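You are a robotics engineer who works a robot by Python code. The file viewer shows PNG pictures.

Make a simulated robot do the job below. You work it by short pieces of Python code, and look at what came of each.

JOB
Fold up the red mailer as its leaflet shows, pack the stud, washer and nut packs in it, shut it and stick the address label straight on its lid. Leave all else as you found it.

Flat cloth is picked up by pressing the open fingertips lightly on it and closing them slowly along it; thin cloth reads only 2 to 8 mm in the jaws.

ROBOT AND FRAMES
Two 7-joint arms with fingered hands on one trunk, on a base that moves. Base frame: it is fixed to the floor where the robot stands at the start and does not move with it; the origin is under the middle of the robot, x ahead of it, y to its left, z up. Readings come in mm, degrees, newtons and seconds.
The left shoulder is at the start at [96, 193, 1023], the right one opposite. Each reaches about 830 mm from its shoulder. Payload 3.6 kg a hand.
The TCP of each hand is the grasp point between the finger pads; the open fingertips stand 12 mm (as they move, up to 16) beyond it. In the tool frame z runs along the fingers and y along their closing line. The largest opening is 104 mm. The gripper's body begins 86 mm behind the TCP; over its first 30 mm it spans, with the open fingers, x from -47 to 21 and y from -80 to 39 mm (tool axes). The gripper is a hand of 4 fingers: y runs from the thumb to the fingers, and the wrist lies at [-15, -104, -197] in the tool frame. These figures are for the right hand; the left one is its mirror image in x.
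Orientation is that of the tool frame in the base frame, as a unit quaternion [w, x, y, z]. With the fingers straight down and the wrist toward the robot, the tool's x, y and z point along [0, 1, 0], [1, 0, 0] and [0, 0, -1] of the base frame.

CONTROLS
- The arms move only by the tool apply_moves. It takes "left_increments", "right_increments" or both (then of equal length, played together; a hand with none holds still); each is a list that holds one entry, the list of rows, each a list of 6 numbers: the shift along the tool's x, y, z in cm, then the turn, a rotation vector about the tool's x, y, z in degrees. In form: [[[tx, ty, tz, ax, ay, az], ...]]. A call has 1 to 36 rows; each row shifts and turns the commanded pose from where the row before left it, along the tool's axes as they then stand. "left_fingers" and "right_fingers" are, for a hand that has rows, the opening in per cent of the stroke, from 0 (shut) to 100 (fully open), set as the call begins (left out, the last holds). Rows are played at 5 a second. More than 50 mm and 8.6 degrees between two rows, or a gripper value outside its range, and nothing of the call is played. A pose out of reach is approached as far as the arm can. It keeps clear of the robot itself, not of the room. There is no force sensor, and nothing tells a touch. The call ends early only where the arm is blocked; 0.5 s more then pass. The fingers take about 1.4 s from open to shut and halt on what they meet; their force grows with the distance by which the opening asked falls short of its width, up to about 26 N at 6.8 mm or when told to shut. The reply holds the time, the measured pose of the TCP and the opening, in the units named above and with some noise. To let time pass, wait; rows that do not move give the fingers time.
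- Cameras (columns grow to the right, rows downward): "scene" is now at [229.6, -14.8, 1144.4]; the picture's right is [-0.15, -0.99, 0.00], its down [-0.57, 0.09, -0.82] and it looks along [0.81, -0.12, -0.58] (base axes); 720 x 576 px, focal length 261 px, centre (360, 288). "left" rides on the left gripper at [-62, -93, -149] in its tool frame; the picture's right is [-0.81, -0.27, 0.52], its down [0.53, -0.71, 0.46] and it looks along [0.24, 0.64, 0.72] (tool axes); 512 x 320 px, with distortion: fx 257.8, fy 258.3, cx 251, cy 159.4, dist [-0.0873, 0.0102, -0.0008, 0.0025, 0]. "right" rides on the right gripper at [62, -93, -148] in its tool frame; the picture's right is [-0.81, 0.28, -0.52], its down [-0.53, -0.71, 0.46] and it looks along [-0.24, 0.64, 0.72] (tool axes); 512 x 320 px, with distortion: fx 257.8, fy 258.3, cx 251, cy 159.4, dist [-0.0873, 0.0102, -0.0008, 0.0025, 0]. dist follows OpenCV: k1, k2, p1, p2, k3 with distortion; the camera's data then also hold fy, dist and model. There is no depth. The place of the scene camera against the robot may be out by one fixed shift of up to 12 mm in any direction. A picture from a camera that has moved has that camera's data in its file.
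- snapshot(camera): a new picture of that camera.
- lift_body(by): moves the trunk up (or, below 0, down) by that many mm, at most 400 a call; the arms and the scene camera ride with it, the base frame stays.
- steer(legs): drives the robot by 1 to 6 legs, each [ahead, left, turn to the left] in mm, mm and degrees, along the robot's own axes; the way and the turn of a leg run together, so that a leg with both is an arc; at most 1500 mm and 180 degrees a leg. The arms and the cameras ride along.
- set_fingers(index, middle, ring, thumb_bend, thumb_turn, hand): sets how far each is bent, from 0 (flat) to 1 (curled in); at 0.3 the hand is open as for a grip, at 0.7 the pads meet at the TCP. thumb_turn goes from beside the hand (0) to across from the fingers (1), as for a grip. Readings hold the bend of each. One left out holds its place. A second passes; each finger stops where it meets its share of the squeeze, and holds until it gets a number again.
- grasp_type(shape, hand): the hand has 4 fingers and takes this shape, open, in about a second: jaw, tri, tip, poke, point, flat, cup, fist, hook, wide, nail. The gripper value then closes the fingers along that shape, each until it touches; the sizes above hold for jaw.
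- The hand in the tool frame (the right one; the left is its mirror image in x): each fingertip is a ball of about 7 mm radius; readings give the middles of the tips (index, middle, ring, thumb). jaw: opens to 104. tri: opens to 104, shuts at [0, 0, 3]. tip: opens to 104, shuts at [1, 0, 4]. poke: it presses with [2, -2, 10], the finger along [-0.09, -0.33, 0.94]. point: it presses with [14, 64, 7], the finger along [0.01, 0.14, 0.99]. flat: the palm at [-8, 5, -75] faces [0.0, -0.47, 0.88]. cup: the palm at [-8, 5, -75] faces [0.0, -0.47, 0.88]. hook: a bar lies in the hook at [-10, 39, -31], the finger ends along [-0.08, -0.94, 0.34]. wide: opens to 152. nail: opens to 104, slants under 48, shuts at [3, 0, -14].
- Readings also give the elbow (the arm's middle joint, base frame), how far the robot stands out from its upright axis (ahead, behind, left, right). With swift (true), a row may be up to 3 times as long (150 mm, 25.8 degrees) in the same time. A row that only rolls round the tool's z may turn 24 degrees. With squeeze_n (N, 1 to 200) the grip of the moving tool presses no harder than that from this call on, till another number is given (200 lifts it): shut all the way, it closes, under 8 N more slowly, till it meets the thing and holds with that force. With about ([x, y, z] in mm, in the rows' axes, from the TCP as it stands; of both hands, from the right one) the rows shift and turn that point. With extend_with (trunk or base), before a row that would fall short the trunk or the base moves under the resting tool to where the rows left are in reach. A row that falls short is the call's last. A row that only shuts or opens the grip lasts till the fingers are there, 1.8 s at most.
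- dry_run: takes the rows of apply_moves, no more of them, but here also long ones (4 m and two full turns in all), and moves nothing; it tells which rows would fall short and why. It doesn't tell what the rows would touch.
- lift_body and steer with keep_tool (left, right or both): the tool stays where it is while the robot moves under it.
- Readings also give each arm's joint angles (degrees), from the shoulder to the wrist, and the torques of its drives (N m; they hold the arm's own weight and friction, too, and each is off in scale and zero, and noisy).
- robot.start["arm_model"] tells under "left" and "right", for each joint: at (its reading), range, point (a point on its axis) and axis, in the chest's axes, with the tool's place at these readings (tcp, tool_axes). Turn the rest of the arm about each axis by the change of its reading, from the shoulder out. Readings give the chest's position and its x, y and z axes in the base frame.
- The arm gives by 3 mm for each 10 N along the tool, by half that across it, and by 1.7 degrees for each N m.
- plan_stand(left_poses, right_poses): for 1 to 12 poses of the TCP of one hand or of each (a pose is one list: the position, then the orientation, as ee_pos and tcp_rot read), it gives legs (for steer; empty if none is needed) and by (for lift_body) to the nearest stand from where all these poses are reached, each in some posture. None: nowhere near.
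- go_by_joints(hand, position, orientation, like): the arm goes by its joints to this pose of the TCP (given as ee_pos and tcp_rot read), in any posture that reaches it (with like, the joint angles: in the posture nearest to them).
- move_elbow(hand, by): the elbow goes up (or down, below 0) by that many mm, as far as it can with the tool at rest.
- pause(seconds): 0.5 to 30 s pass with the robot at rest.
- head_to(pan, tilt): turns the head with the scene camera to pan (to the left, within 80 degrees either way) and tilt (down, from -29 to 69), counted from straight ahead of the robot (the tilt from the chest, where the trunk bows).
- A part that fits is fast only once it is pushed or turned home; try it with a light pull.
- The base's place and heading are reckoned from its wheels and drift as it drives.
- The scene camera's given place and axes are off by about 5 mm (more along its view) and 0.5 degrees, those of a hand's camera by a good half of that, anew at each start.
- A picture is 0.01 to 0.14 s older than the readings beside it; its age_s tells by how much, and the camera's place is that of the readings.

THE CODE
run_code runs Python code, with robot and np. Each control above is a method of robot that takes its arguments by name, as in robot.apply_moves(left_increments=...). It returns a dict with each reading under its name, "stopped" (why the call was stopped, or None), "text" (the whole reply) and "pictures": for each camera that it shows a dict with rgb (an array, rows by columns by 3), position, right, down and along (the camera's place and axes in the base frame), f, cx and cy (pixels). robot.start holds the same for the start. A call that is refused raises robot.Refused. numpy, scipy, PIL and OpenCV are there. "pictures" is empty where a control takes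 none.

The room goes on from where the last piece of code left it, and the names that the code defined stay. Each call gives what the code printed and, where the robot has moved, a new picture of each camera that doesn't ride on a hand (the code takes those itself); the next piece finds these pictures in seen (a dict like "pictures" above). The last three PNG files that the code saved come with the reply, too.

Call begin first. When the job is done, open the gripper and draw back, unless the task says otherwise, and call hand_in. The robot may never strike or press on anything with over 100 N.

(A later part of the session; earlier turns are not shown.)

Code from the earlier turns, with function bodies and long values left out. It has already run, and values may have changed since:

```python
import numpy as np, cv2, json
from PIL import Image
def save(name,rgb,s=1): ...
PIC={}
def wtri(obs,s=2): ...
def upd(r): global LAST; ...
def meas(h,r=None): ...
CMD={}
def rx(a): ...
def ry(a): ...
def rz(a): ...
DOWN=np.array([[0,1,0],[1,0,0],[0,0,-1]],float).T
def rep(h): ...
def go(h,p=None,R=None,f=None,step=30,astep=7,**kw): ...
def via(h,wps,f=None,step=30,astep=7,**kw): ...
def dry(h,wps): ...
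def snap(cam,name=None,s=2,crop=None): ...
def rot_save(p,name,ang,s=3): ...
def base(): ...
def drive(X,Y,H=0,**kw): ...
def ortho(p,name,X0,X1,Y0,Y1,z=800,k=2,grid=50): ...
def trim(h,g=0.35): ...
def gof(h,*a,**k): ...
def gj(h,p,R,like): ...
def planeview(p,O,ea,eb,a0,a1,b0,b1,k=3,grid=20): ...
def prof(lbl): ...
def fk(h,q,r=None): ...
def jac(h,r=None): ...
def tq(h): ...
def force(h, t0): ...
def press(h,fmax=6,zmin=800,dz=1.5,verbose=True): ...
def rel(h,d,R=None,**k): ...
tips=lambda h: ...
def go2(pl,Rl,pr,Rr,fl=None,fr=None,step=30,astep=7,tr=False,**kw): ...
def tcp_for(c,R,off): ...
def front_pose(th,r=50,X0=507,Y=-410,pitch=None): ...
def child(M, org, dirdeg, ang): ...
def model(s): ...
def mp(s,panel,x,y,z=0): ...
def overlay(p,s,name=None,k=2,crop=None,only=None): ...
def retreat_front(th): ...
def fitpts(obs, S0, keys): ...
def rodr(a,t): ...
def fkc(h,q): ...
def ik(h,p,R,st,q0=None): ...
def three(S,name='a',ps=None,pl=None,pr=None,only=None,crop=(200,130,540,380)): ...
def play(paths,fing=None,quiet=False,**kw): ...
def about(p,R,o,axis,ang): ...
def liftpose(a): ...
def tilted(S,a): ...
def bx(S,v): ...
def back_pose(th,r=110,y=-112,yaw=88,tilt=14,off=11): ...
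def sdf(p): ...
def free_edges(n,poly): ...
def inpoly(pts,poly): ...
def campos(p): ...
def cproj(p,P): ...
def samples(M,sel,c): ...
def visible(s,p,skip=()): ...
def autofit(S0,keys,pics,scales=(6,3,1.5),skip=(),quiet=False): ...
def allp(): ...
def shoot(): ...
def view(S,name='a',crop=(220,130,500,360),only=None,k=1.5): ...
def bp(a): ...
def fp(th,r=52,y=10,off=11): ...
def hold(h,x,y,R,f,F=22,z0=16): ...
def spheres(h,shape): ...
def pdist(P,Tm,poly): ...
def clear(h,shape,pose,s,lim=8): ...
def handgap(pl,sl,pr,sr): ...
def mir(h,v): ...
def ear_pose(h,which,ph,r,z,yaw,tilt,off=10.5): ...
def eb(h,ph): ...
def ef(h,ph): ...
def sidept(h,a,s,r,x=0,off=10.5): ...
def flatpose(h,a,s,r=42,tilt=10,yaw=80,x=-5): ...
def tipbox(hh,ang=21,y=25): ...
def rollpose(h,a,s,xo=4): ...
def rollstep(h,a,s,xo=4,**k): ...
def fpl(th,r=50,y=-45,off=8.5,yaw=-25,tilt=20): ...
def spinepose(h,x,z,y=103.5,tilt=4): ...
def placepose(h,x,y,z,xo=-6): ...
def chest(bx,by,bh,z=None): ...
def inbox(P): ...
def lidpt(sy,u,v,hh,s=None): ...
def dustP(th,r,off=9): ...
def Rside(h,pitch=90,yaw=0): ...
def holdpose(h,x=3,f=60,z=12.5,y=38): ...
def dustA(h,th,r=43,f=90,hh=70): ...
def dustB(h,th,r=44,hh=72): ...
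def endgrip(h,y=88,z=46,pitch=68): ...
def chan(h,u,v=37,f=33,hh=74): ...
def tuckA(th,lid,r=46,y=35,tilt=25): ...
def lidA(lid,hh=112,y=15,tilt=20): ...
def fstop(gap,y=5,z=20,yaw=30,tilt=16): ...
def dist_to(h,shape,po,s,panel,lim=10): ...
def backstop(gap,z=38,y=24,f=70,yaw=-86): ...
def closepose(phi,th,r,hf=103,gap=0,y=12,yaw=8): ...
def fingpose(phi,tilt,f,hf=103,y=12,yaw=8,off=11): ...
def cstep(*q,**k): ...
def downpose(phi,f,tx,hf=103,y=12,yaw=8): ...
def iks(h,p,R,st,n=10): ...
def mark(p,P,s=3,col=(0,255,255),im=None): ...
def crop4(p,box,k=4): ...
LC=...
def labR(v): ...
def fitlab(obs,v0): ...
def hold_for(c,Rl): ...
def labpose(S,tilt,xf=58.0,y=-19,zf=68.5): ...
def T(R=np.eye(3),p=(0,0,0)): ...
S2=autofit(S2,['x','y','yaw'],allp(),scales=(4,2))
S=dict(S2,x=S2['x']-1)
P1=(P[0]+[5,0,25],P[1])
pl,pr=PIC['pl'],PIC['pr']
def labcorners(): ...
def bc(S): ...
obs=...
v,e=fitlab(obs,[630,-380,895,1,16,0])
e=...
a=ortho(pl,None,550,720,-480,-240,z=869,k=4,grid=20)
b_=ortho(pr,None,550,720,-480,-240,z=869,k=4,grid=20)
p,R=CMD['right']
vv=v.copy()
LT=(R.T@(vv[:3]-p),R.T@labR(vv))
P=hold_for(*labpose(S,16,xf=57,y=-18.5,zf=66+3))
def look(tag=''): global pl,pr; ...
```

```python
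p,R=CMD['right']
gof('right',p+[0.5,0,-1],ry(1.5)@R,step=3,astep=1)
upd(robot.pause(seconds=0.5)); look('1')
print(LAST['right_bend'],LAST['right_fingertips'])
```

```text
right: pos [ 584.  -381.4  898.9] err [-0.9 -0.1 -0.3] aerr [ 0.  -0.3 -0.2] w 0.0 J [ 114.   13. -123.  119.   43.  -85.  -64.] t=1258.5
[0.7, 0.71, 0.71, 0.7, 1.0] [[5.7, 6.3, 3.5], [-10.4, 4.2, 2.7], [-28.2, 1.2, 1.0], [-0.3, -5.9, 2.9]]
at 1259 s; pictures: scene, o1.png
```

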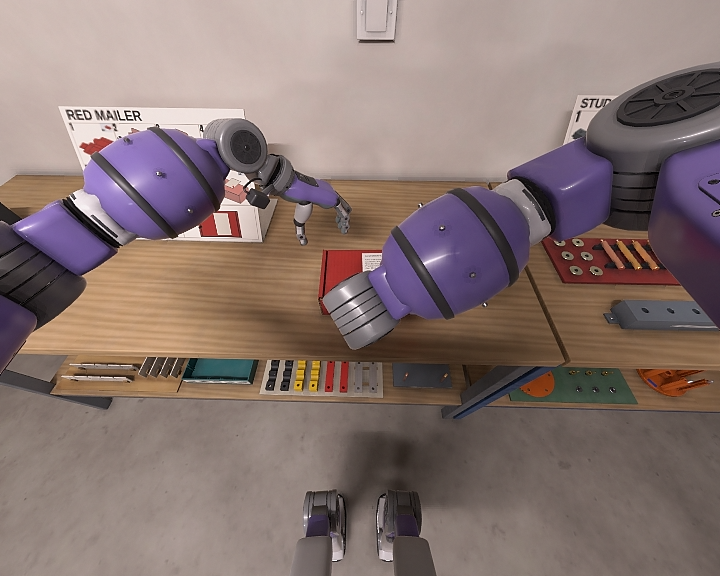

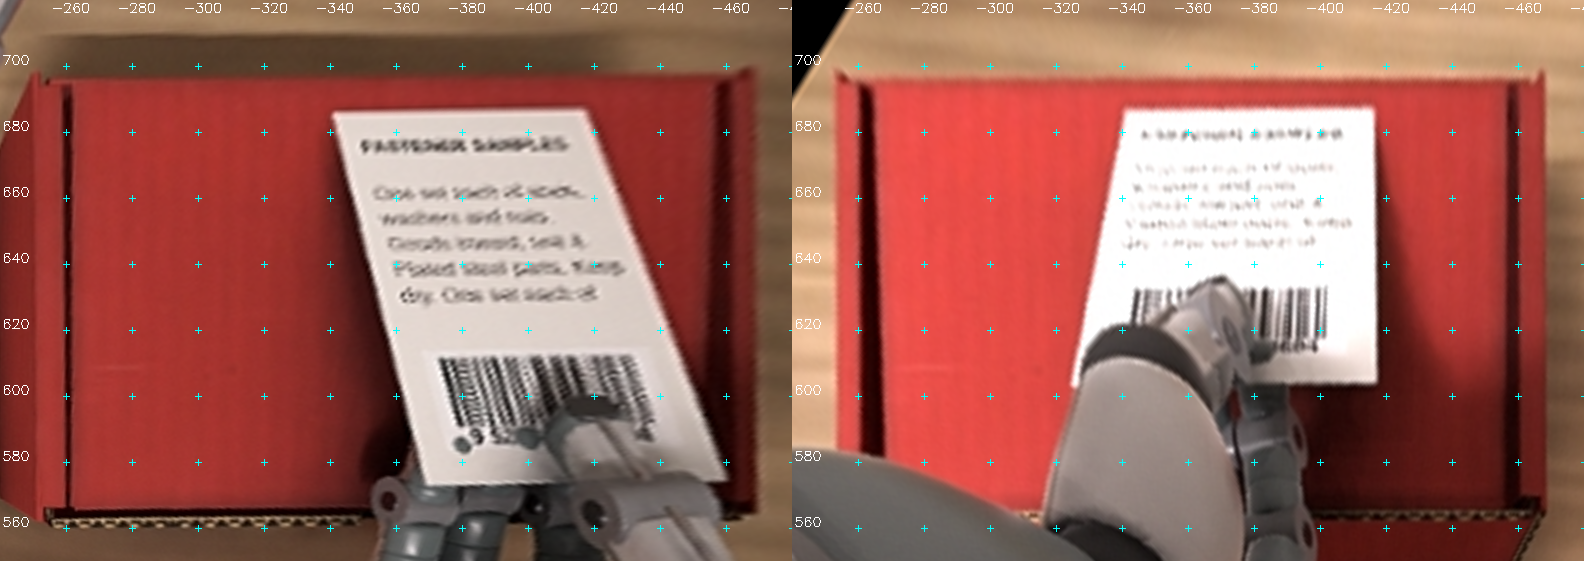

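```python
p,R=CMD['right']
go('right',p+[2,-0.5,0.3],R,step=1)
go('right',f=0,squeeze_n=2)
upd(robot.pause(seconds=0.8)); print(LAST['right_bend'],LAST['right_fingertips']); look('1')
for tb in (0.68,0.65,0.6):
    r=upd(robot.set_fingers(hand='right',thumb_bend=tb)); print(LAST['right_bend'],LAST['right_fingertips'])
look('2'); save('l0.png',pl['rgb'],3)
```

```text
right: pos [ 586.3 -379.1  900.5] err [-0.2  2.7  1.1] aerr [ 0.  -0.1 -0.1] w 0.0 J [ 114.   13. -123.  119.   43.  -85.  -64.] t=1259.9
right: pos [ 586.7 -379.2  900.5] err [0.1 2.6 1.1] aerr [ 0.  -0.1 -0.1] w 0.0 J [ 114.   13. -123.  119.   43.  -85.  -65.] t=1260.6
[0.7, 0.7, 0.71, 0.7, 1.0] [[6.3, 7.4, 4.4], [-10.9, 5.0, 3.8], [-28.1, 2.9, 1.0], [-0.3, -5.9, 2.9]]
[0.7, 0.71, 0.71, 0.7, 1.0] [[6.5, 7.7, 4.1], [-10.8, 4.6, 3.0], [-28.1, 2.9, 1.0], [-0.8, -10.1, 4.0]]
[0.7, 0.71, 0.71, 0.69, 1.0] [[5.8, 6.5, 3.8], [-10.8, 4.6, 3.0], [-28.1, 2.9, 1.0], [-0.6, -10.9, 4.5]]
[0.7, 0.71, 0.71, 0.69, 1.0] [[5.8, 6.5, 3.8], [-10.8, 4.6, 3.0], [-28.1, 2.9, 1.0], [0.3, -12.7, 3.5]]
at 1264 s; pictures: scene, o1.png, o2.png, l0.png
```

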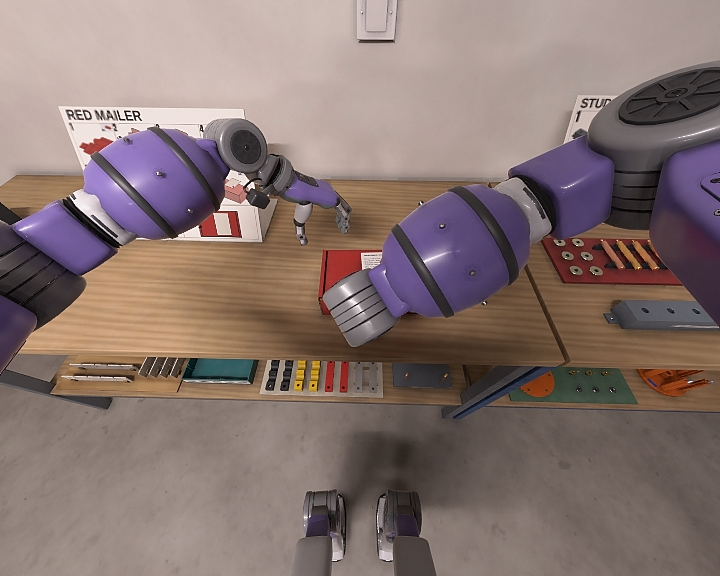

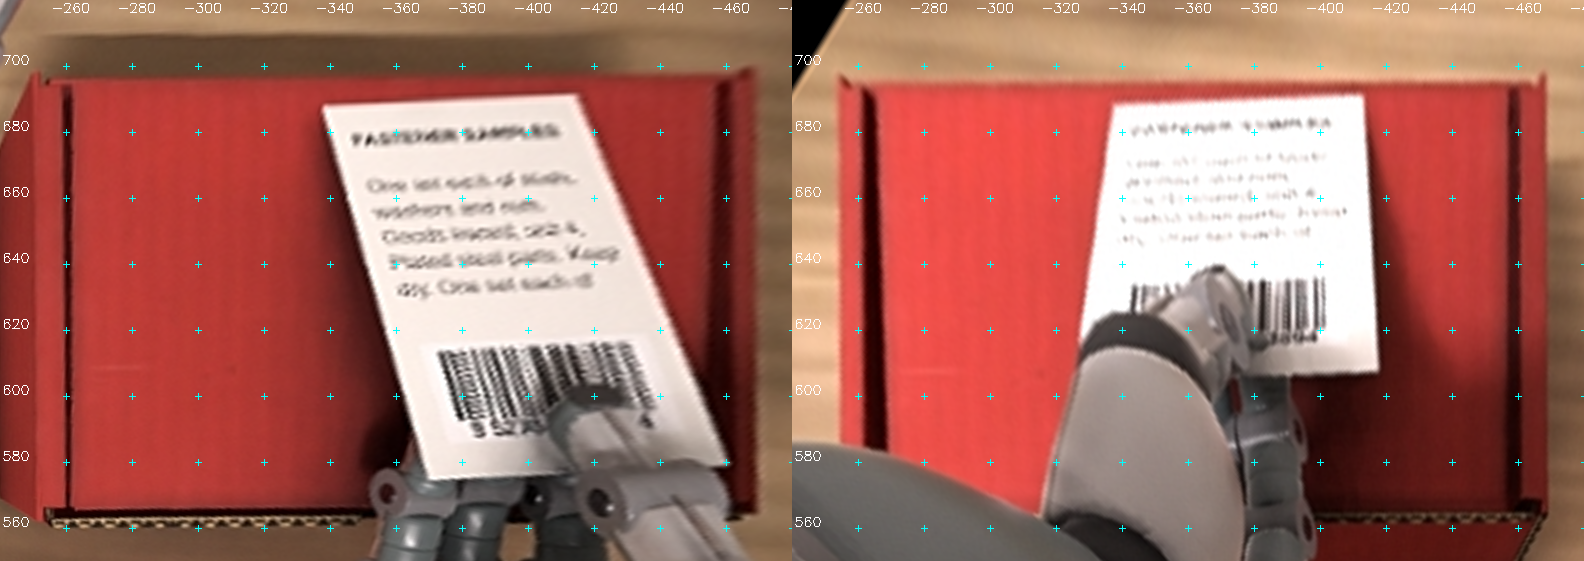

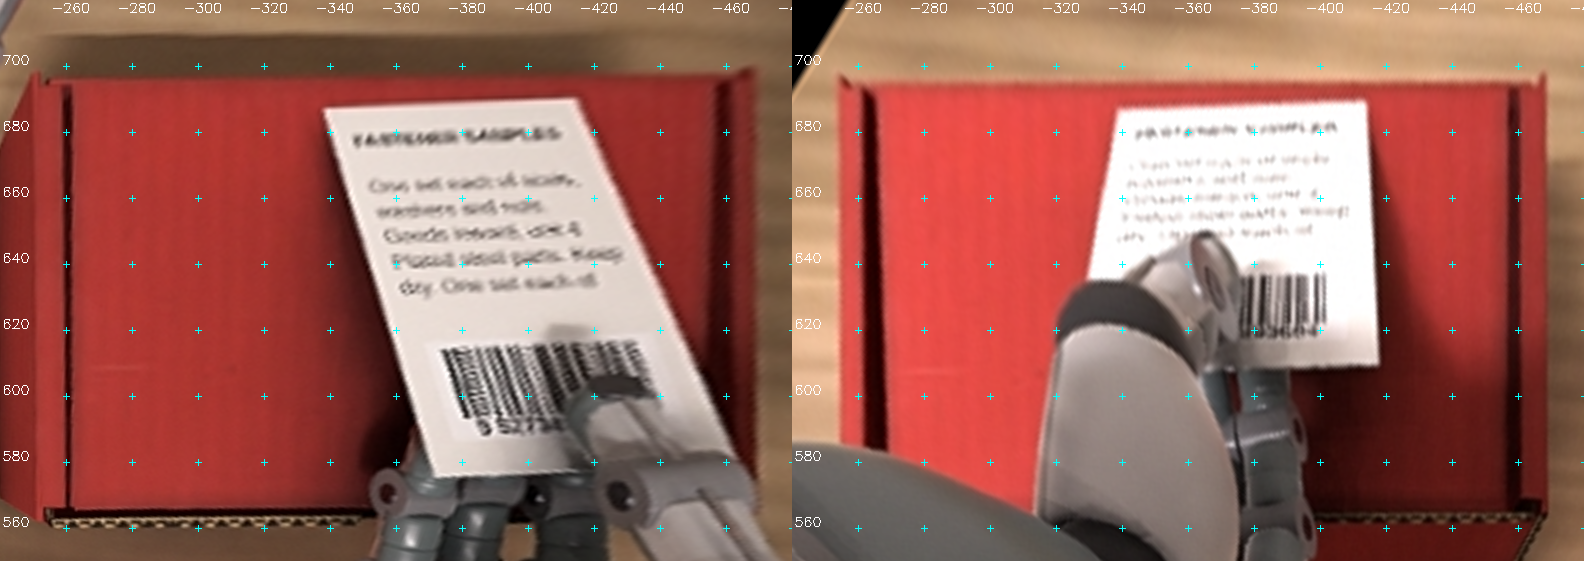

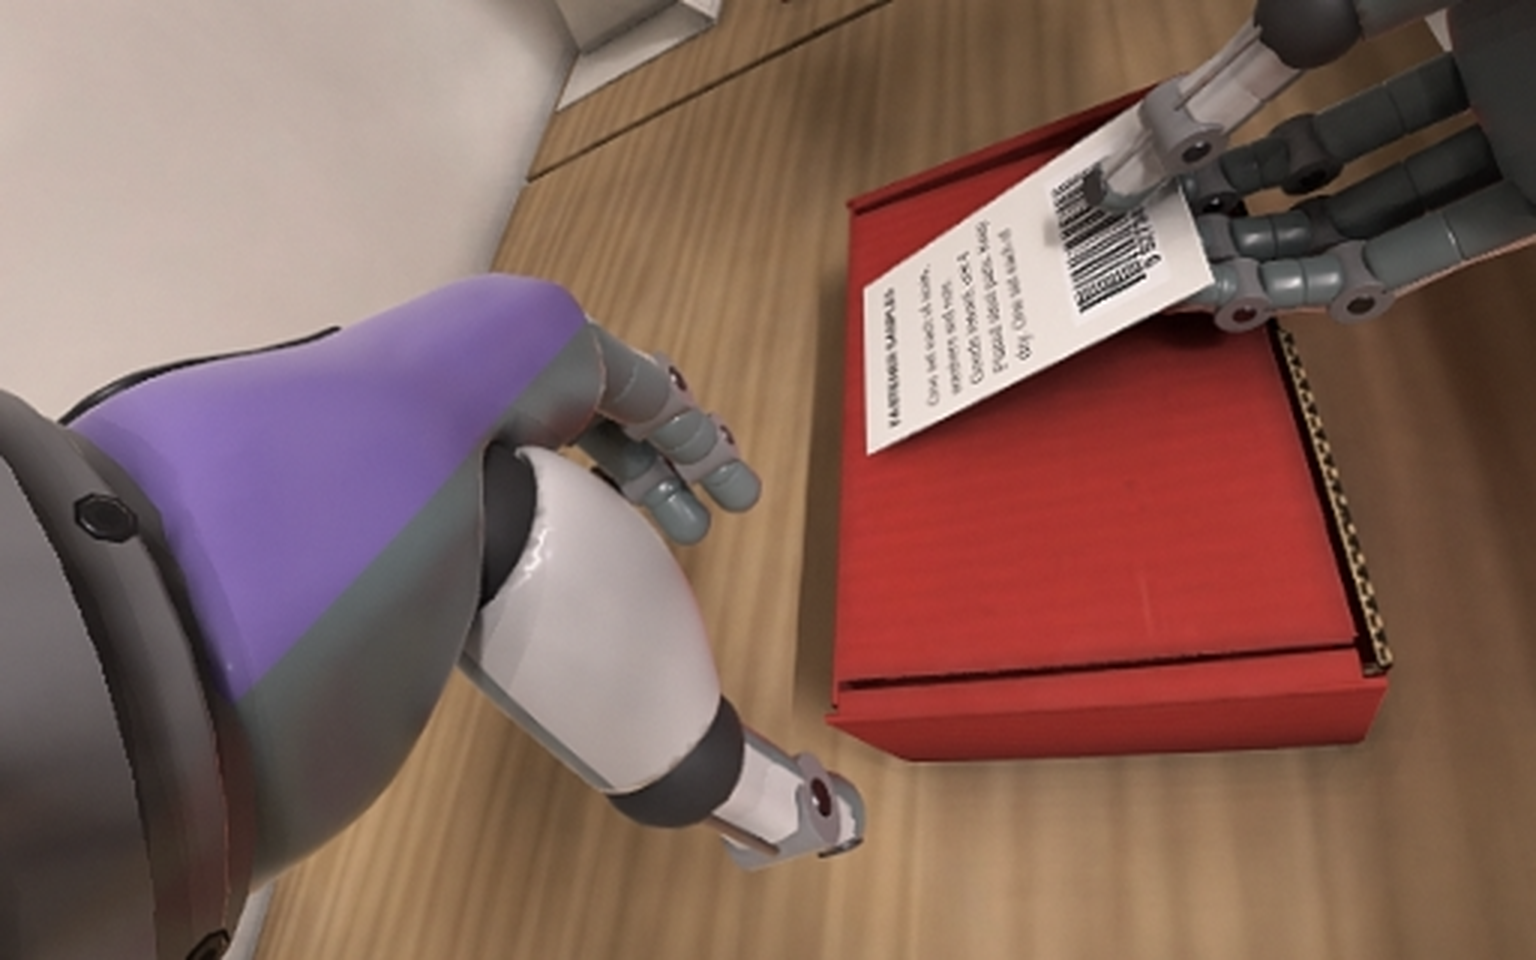

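```python
def faredge(p,z=868.3):
    k=4; X0,X1,Y0,Y1=670,705,-450,-275
    im=ortho(p,None,X0,X1,Y0,Y1,z=z,k=k,grid=0).astype(float)
    Xs=X1-np.arange(im.shape[0])/k; Ys=Y1-np.arange(im.shape[1])/k
    G=im[...,1]; Bc=im[...,2]; out={}
    w=Bc>0.5*(np.percentile(Bc,95)+np.percentile(Bc,10))+15
    row=w[np.argmin(abs(Xs-682))]; idx=np.where(row)[0]
    yl,yr=Ys[idx[0]],Ys[idx[-1]]
    def edge(ch,cols,x0,x1,sign):
        pts=[]
        m=(Xs<x1)&(Xs>x0)
        for c in cols:
            g=sign*np.gradient(cv2.GaussianBlur(ch,(0,0),1.5)[:,c])*m; g=np.clip(g-0.5*g.max(),0,None); pts.append((Ys[c],(g*Xs).sum()/g.sum()))
        pts=np.array(pts); a,b=np.polyfit(pts[:,0]+378,pts[:,1],1); return round(float(b),1),round(float(-np.degrees(np.arctan(a))),2)
    lab=edge(Bc,range(idx[0]+20,idx[-1]-20,6),683,694,1)
    red=im[...,0]-im[...,1]
    lid=edge(red,list(range(5,idx[0]-25,6))+list(range(idx[-1]+25,len(Ys)-5,6)),690,703,1)
    return dict(label=lab,lid=lid,y=(float(yl),float(yr)))
print(faredge(pl),faredge(pr))
p,R=CMD['right']
go('right',p+[0,2.5,0],R,step=0.6); upd(robot.pause(seconds=0.5)); look('1'); print(faredge(pl),faredge(pr))
```

```text
{'label': (689.1, 2.4), 'lid': (697.0, 0.33), 'y': (-339.75, -418.0)} {'label': (688.6, 2.07), 'lid': (695.1, 0.08), 'y': (-338.0, -414.0)}
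right: pos [ 586.9 -378.9  899.8] err [0.4 0.4 0.4] aerr [ 0.  -0.1 -0.1] w 8.3 J [ 114.   13. -122.  118.   43.  -85.  -65.] t=1265.9
{'label': (689.4, 1.38), 'lid': (697.0, 0.33), 'y': (-339.25, -417.25)} {'label': (687.8, 1.01), 'lid': (694.2, 0.0), 'y': (-337.75, -413.25)}
at 1266 s; pictures: scene, o1.png
```

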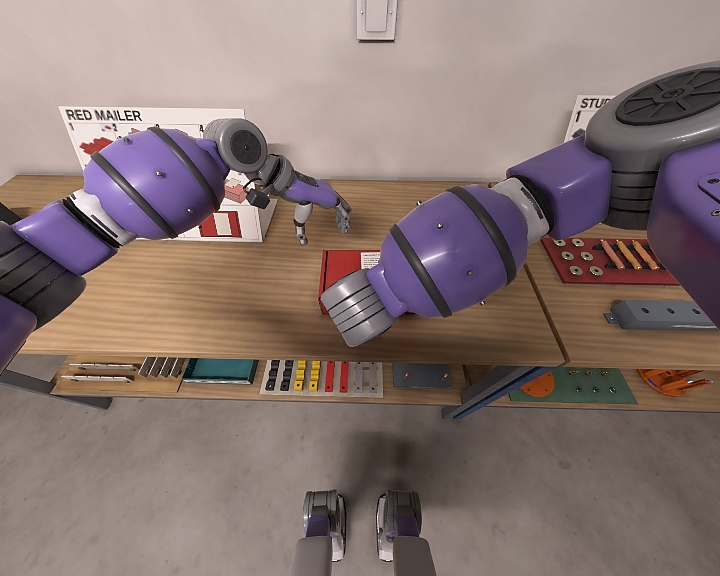

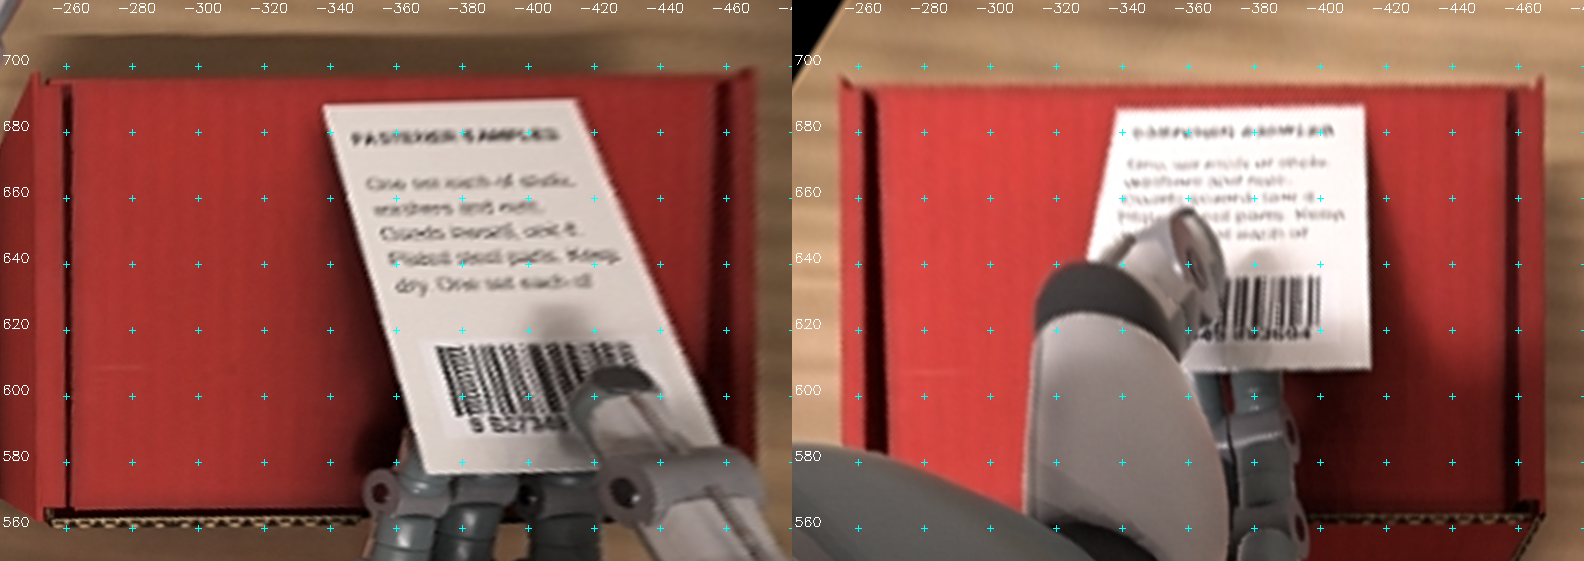

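```python
p,R=CMD['right']
go('right',p+[0,2.0,0],R,step=0.6); upd(robot.pause(seconds=0.5)); look('1'); print(faredge(pl),faredge(pr))
p,R=CMD['right']
go('right',p+[-2,0,0.3],R,step=0.6); upd(robot.pause(seconds=0.5)); look('2'); print(faredge(pl),faredge(pr)); print(LAST['right_bend'],LAST['right_fingertips'])
```

```text
right: pos [ 585.8 -376.5  899.2] err [-0.8  0.8 -0.2] aerr [ 0.  -0.2 -0.2] w 15.6 J [ 114.   13. -122.  118.   43.  -85.  -65.] t=1267.3
{'label': (689.7, 0.44), 'lid': (697.0, 0.31), 'y': (-339.5, -416.75)} {'label': (688.5, -0.18), 'lid': (694.5, -0.11), 'y': (-337.0, -413.25)}
right: pos [ 584.5 -376.4  898.3] err [-0.1  0.9 -1.4] aerr [ 0.  -0.3 -0. ] w 15.7 J [ 114.   13. -122.  118.   43.  -85.  -64.] t=1268.9
{'label': (689.3, 0.4), 'lid': (697.0, 0.33), 'y': (-339.5, -416.5)} {'label': (689.0, -0.1), 'lid': (695.2, -0.04), 'y': (-337.0, -413.5)}
[0.7, 0.71, 0.71, 0.62, 1.0] [[5.8, 6.5, 3.8], [-10.8, 4.6, 3.0], [-28.1, 2.9, 1.0], [-1.9, -23.0, 4.2]]
at 1270 s; pictures: scene, o1.png, o2.png
```

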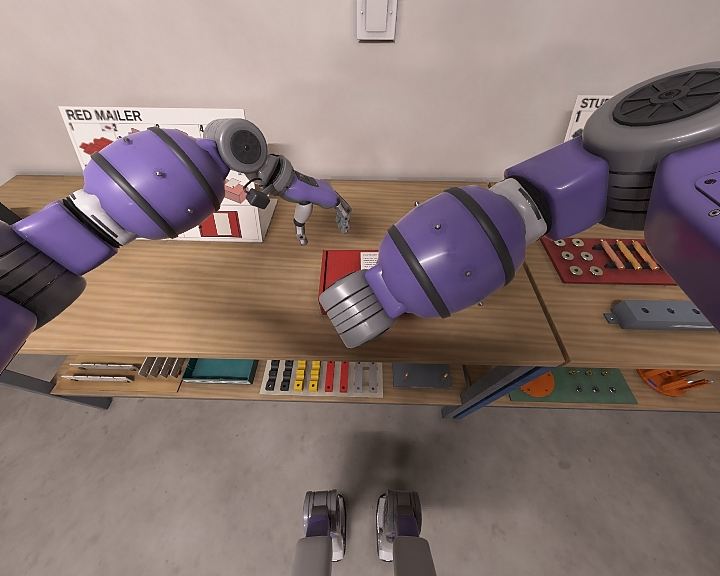

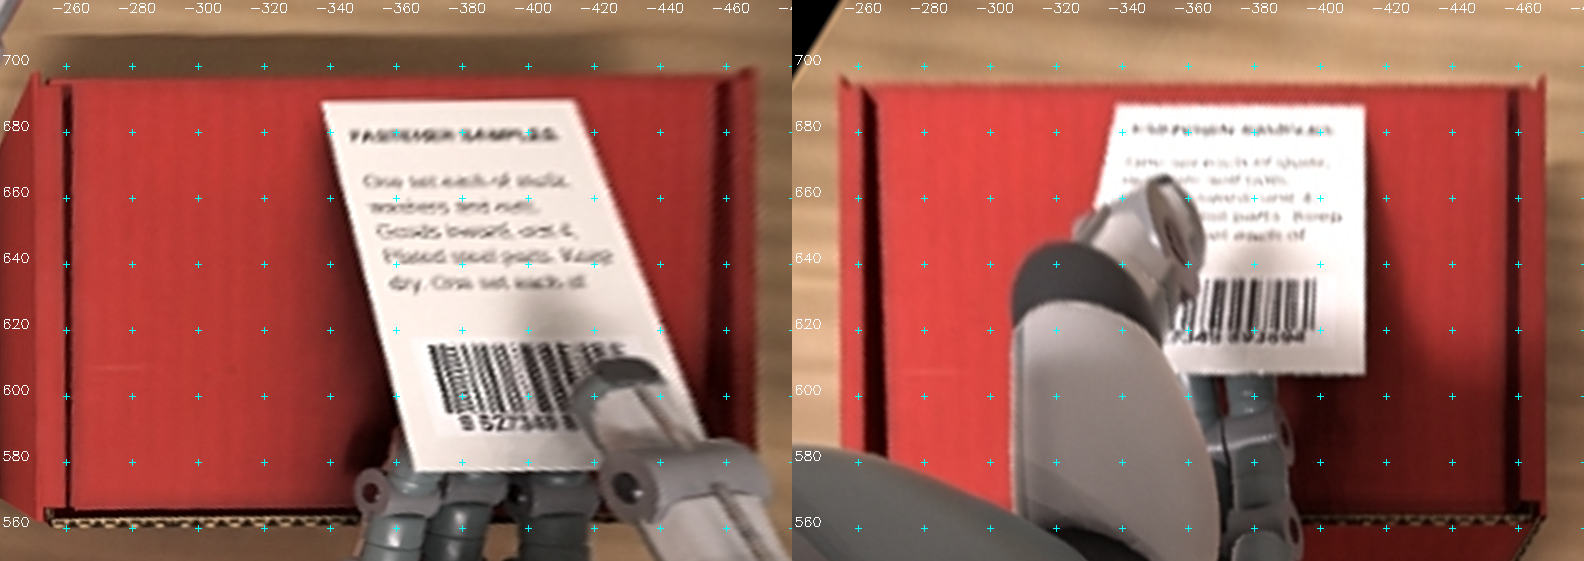

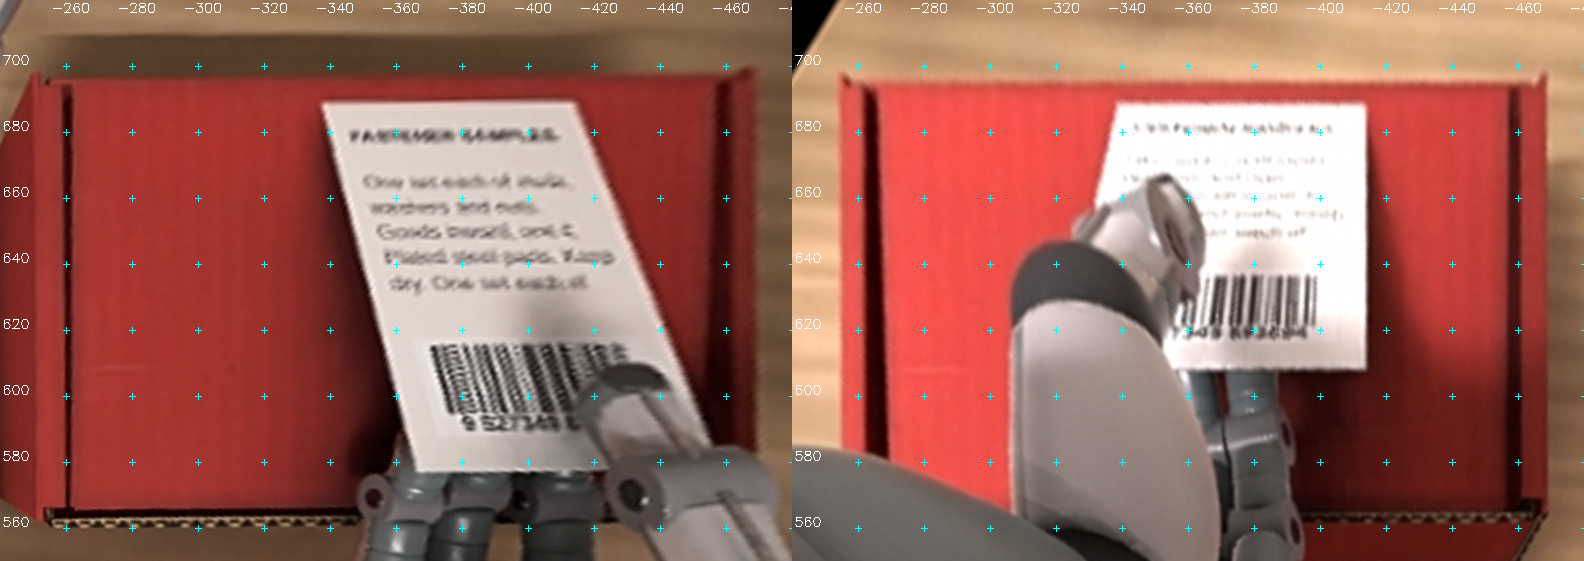

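```python
for i in range(4):
    p,R=CMD['right']
    go('right',p+[-2,0,0],R,step=1,quiet=True); look('1'); a,b_=faredge(pl),faredge(pr); print(meas('right')[0].round(1),a,b_['label'])
    if abs(a['label'][0]-689.5)>1.5 or abs(a['label'][1]-0.33)>0.9: break
save('l0.png',pl['rgb'],3)
```

```text
[ 582.3 -375.9  897.4] {'label': (689.2, 0.18), 'lid': (697.0, 0.32), 'y': (-339.25, -416.25)} (689.0, -0.22)
[ 582.2 -377.3  898.6] {'label': (688.7, 0.54), 'lid': (697.0, 0.34), 'y': (-339.0, -416.25)} (689.6, 0.6)
[ 577.5 -377.5  899.5] {'label': (688.3, 1.15), 'lid': (697.0, 0.32), 'y': (-339.0, -416.25)} (685.7, 0.76)
[ 577.1 -377.4  898.6] {'label': (688.3, 1.24), 'lid': (697.0, 0.33), 'y': (-339.0, -416.25)} (688.2, 1.07)
at 1272 s; pictures: scene, o1.png, l0.png
```

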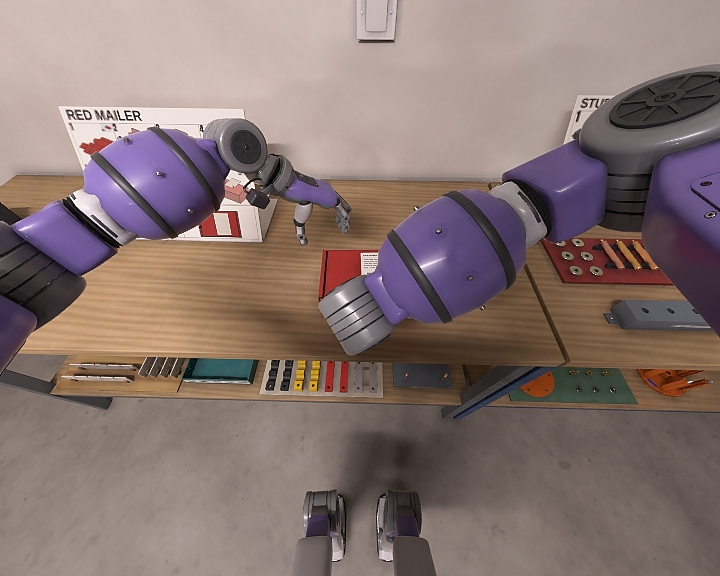

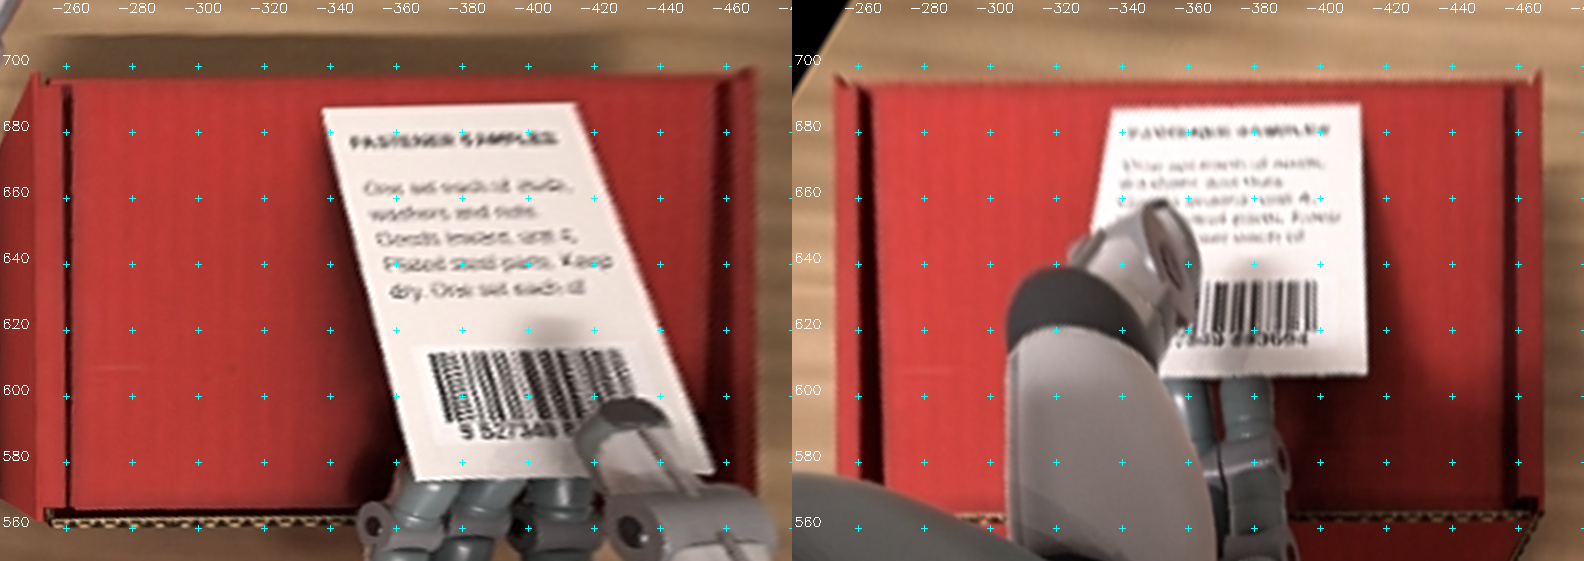

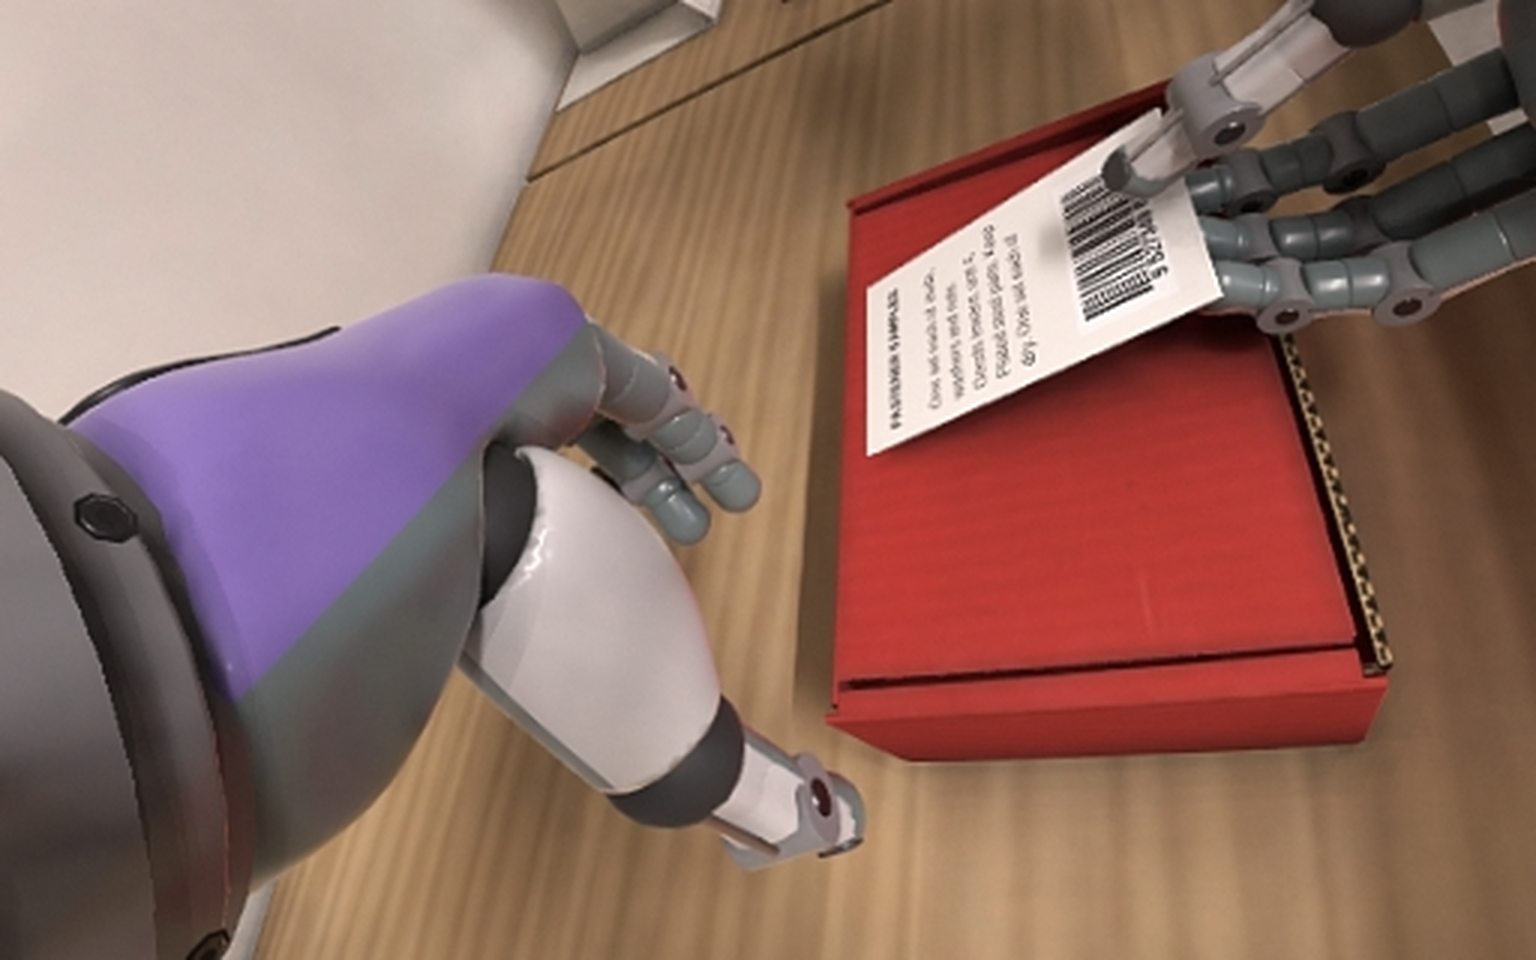

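```python
p,R=CMD['right']
go('right',p+[0,1.7,0],R,step=0.6,quiet=True); upd(robot.pause(seconds=0.5)); look('1'); print(faredge(pl))
p,R=CMD['right']; c=tips('right')[1]; print(tips('right').round(1))
s=dict(S,lid=93)
for dp in (0,6,12,18):
    for dz in (0,-4,-8,-12):
        Rn=ry(dp)@R; pn=c+ry(dp)@(p-c)+[-1.5*(-dz/8),0,dz]
        print(dp,dz,clear('right',4,(pn,Rn),s,10))
Rn=ry(12)@R; pn=c+ry(12)@(p-c)+[-1.5,0,-8]; print(dry('right',[(pn,Rn),(pn+[-25,0,0],Rn)]))
```

```text
{'label': (687.9, 0.19), 'lid': (697.0, 0.34), 'y': (-338.75, -415.5)}
[[ 578.2 -382.6  893.5]
 [ 578.1 -365.9  892.6]
 [ 576.7 -348.5  891.7]
 [ 587.6 -370.1  919.7]]
0 0 {'F': 'm2:6', 'lid': 'm2:9'}
0 -4 {'F': 'm2:4', 'lid': 'm2:6', 'T': 'm2:7'}
0 -8 {'F': 'm2:0', 'lid': 'm3:3', 'T': 'm2:4'}
0 -12 {'F': 'm2:-3', 'lid': 'm3:-1', 'T': 'm2:1'}
6 0 {'F': 'm2:9'}
6 -4 {'F': 'm2:5', 'lid': 'm2:8', 'T': 'm2:9'}
6 -8 {'F': 'm2:2', 'lid': 'm3:4', 'T': 'm2:6'}
6 -12 {'F': 'm2:-2', 'lid': 'm3:1', 'T': 'm2:3'}
12 0 {}
12 -4 {'F': 'm2:7', 'lid': 'm3:9'}
12 -8 {'F': 'm2:3', 'lid': 'm3:5', 'T': 'm2:8'}
12 -12 {'F': 'm2:-0', 'lid': 'm3:2', 'T': 'm3:4'}
18 0 {}
18 -4 {'F': 'm2:9'}
18 -8 {'F': 'm2:5', 'lid': 'm3:7', 'T': 'm3:9'}
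18 -12 {'F': 'm2:1', 'lid': 'm3:3', 'T': 'm3:5'}
every row is in reach
right fingertips at the last pose, as now bent (base frame): [[668.0, -65.0, 884.0], [660.0, -50.0, 884.0], [649.0, -36.0, 884.0], [675.0, -46.0, 909.0]]
at 1274 s; pictures: scene, o1.png
```

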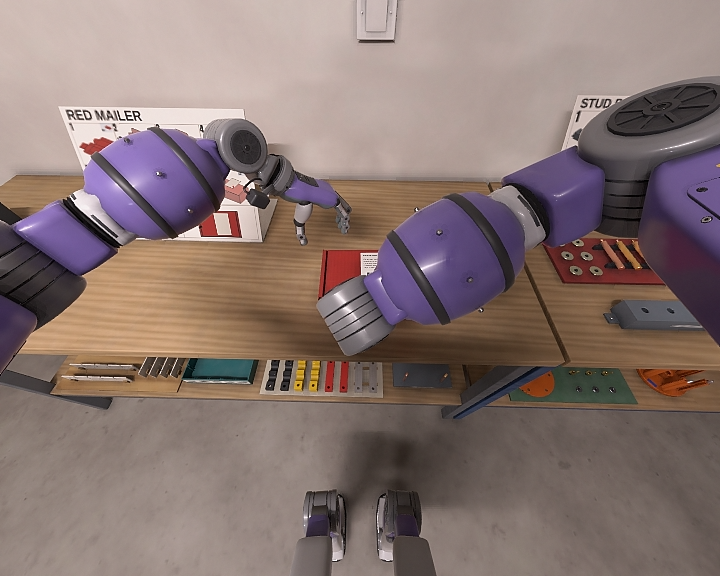

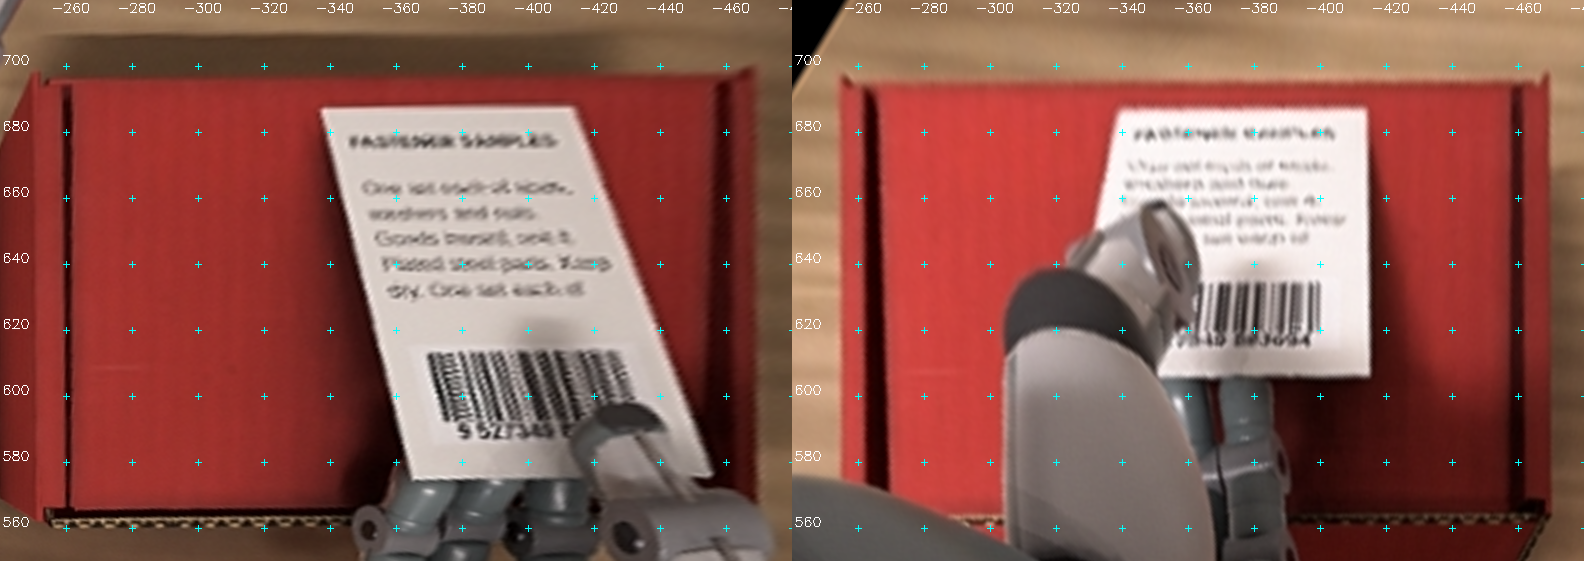

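```python
p,R=CMD['right']; c=tips('right')[1]
Rn=ry(10)@R; pn=c+ry(10)@(p-c)+[-1.5,0,-6]
go('right',pn,Rn,step=1.2,astep=1.5,quiet=True); upd(robot.pause(seconds=0.5)); look('1'); print(faredge(pl))
for i in range(3):
    a=faredge(pl); dy=np.clip((a['label'][1]-0.33)*1.6,-1.5,1.5)
    p,R=CMD['right']
    go('right',p+[-1.5,dy,-0.5],R,step=0.8,quiet=True); look('2'); a=faredge(pl); print(meas('right')[0].round(1),a)
    if abs(a['label'][0]-688.5)>2 or abs(a['label'][1]-0.33)>1.2: break
save('l0.png',pl['rgb'],3)
```

```text
{'label': (688.2, 1.22), 'lid': (697.0, 0.33), 'y': (-338.25, -415.25)}
[ 575.7 -373.6  891.8] {'label': (688.1, 0.52), 'lid': (697.0, 0.32), 'y': (-338.25, -415.0)}
[ 572.5 -374.5  892.5] {'label': (687.8, 0.1), 'lid': (697.0, 0.33), 'y': (-338.25, -414.75)}
[ 572.1 -374.9  892.6] {'label': (688.4, 0.46), 'lid': (697.0, 0.34), 'y': (-338.25, -414.75)}
at 1279 s; pictures: scene, o1.png, o2.png, l0.png
```

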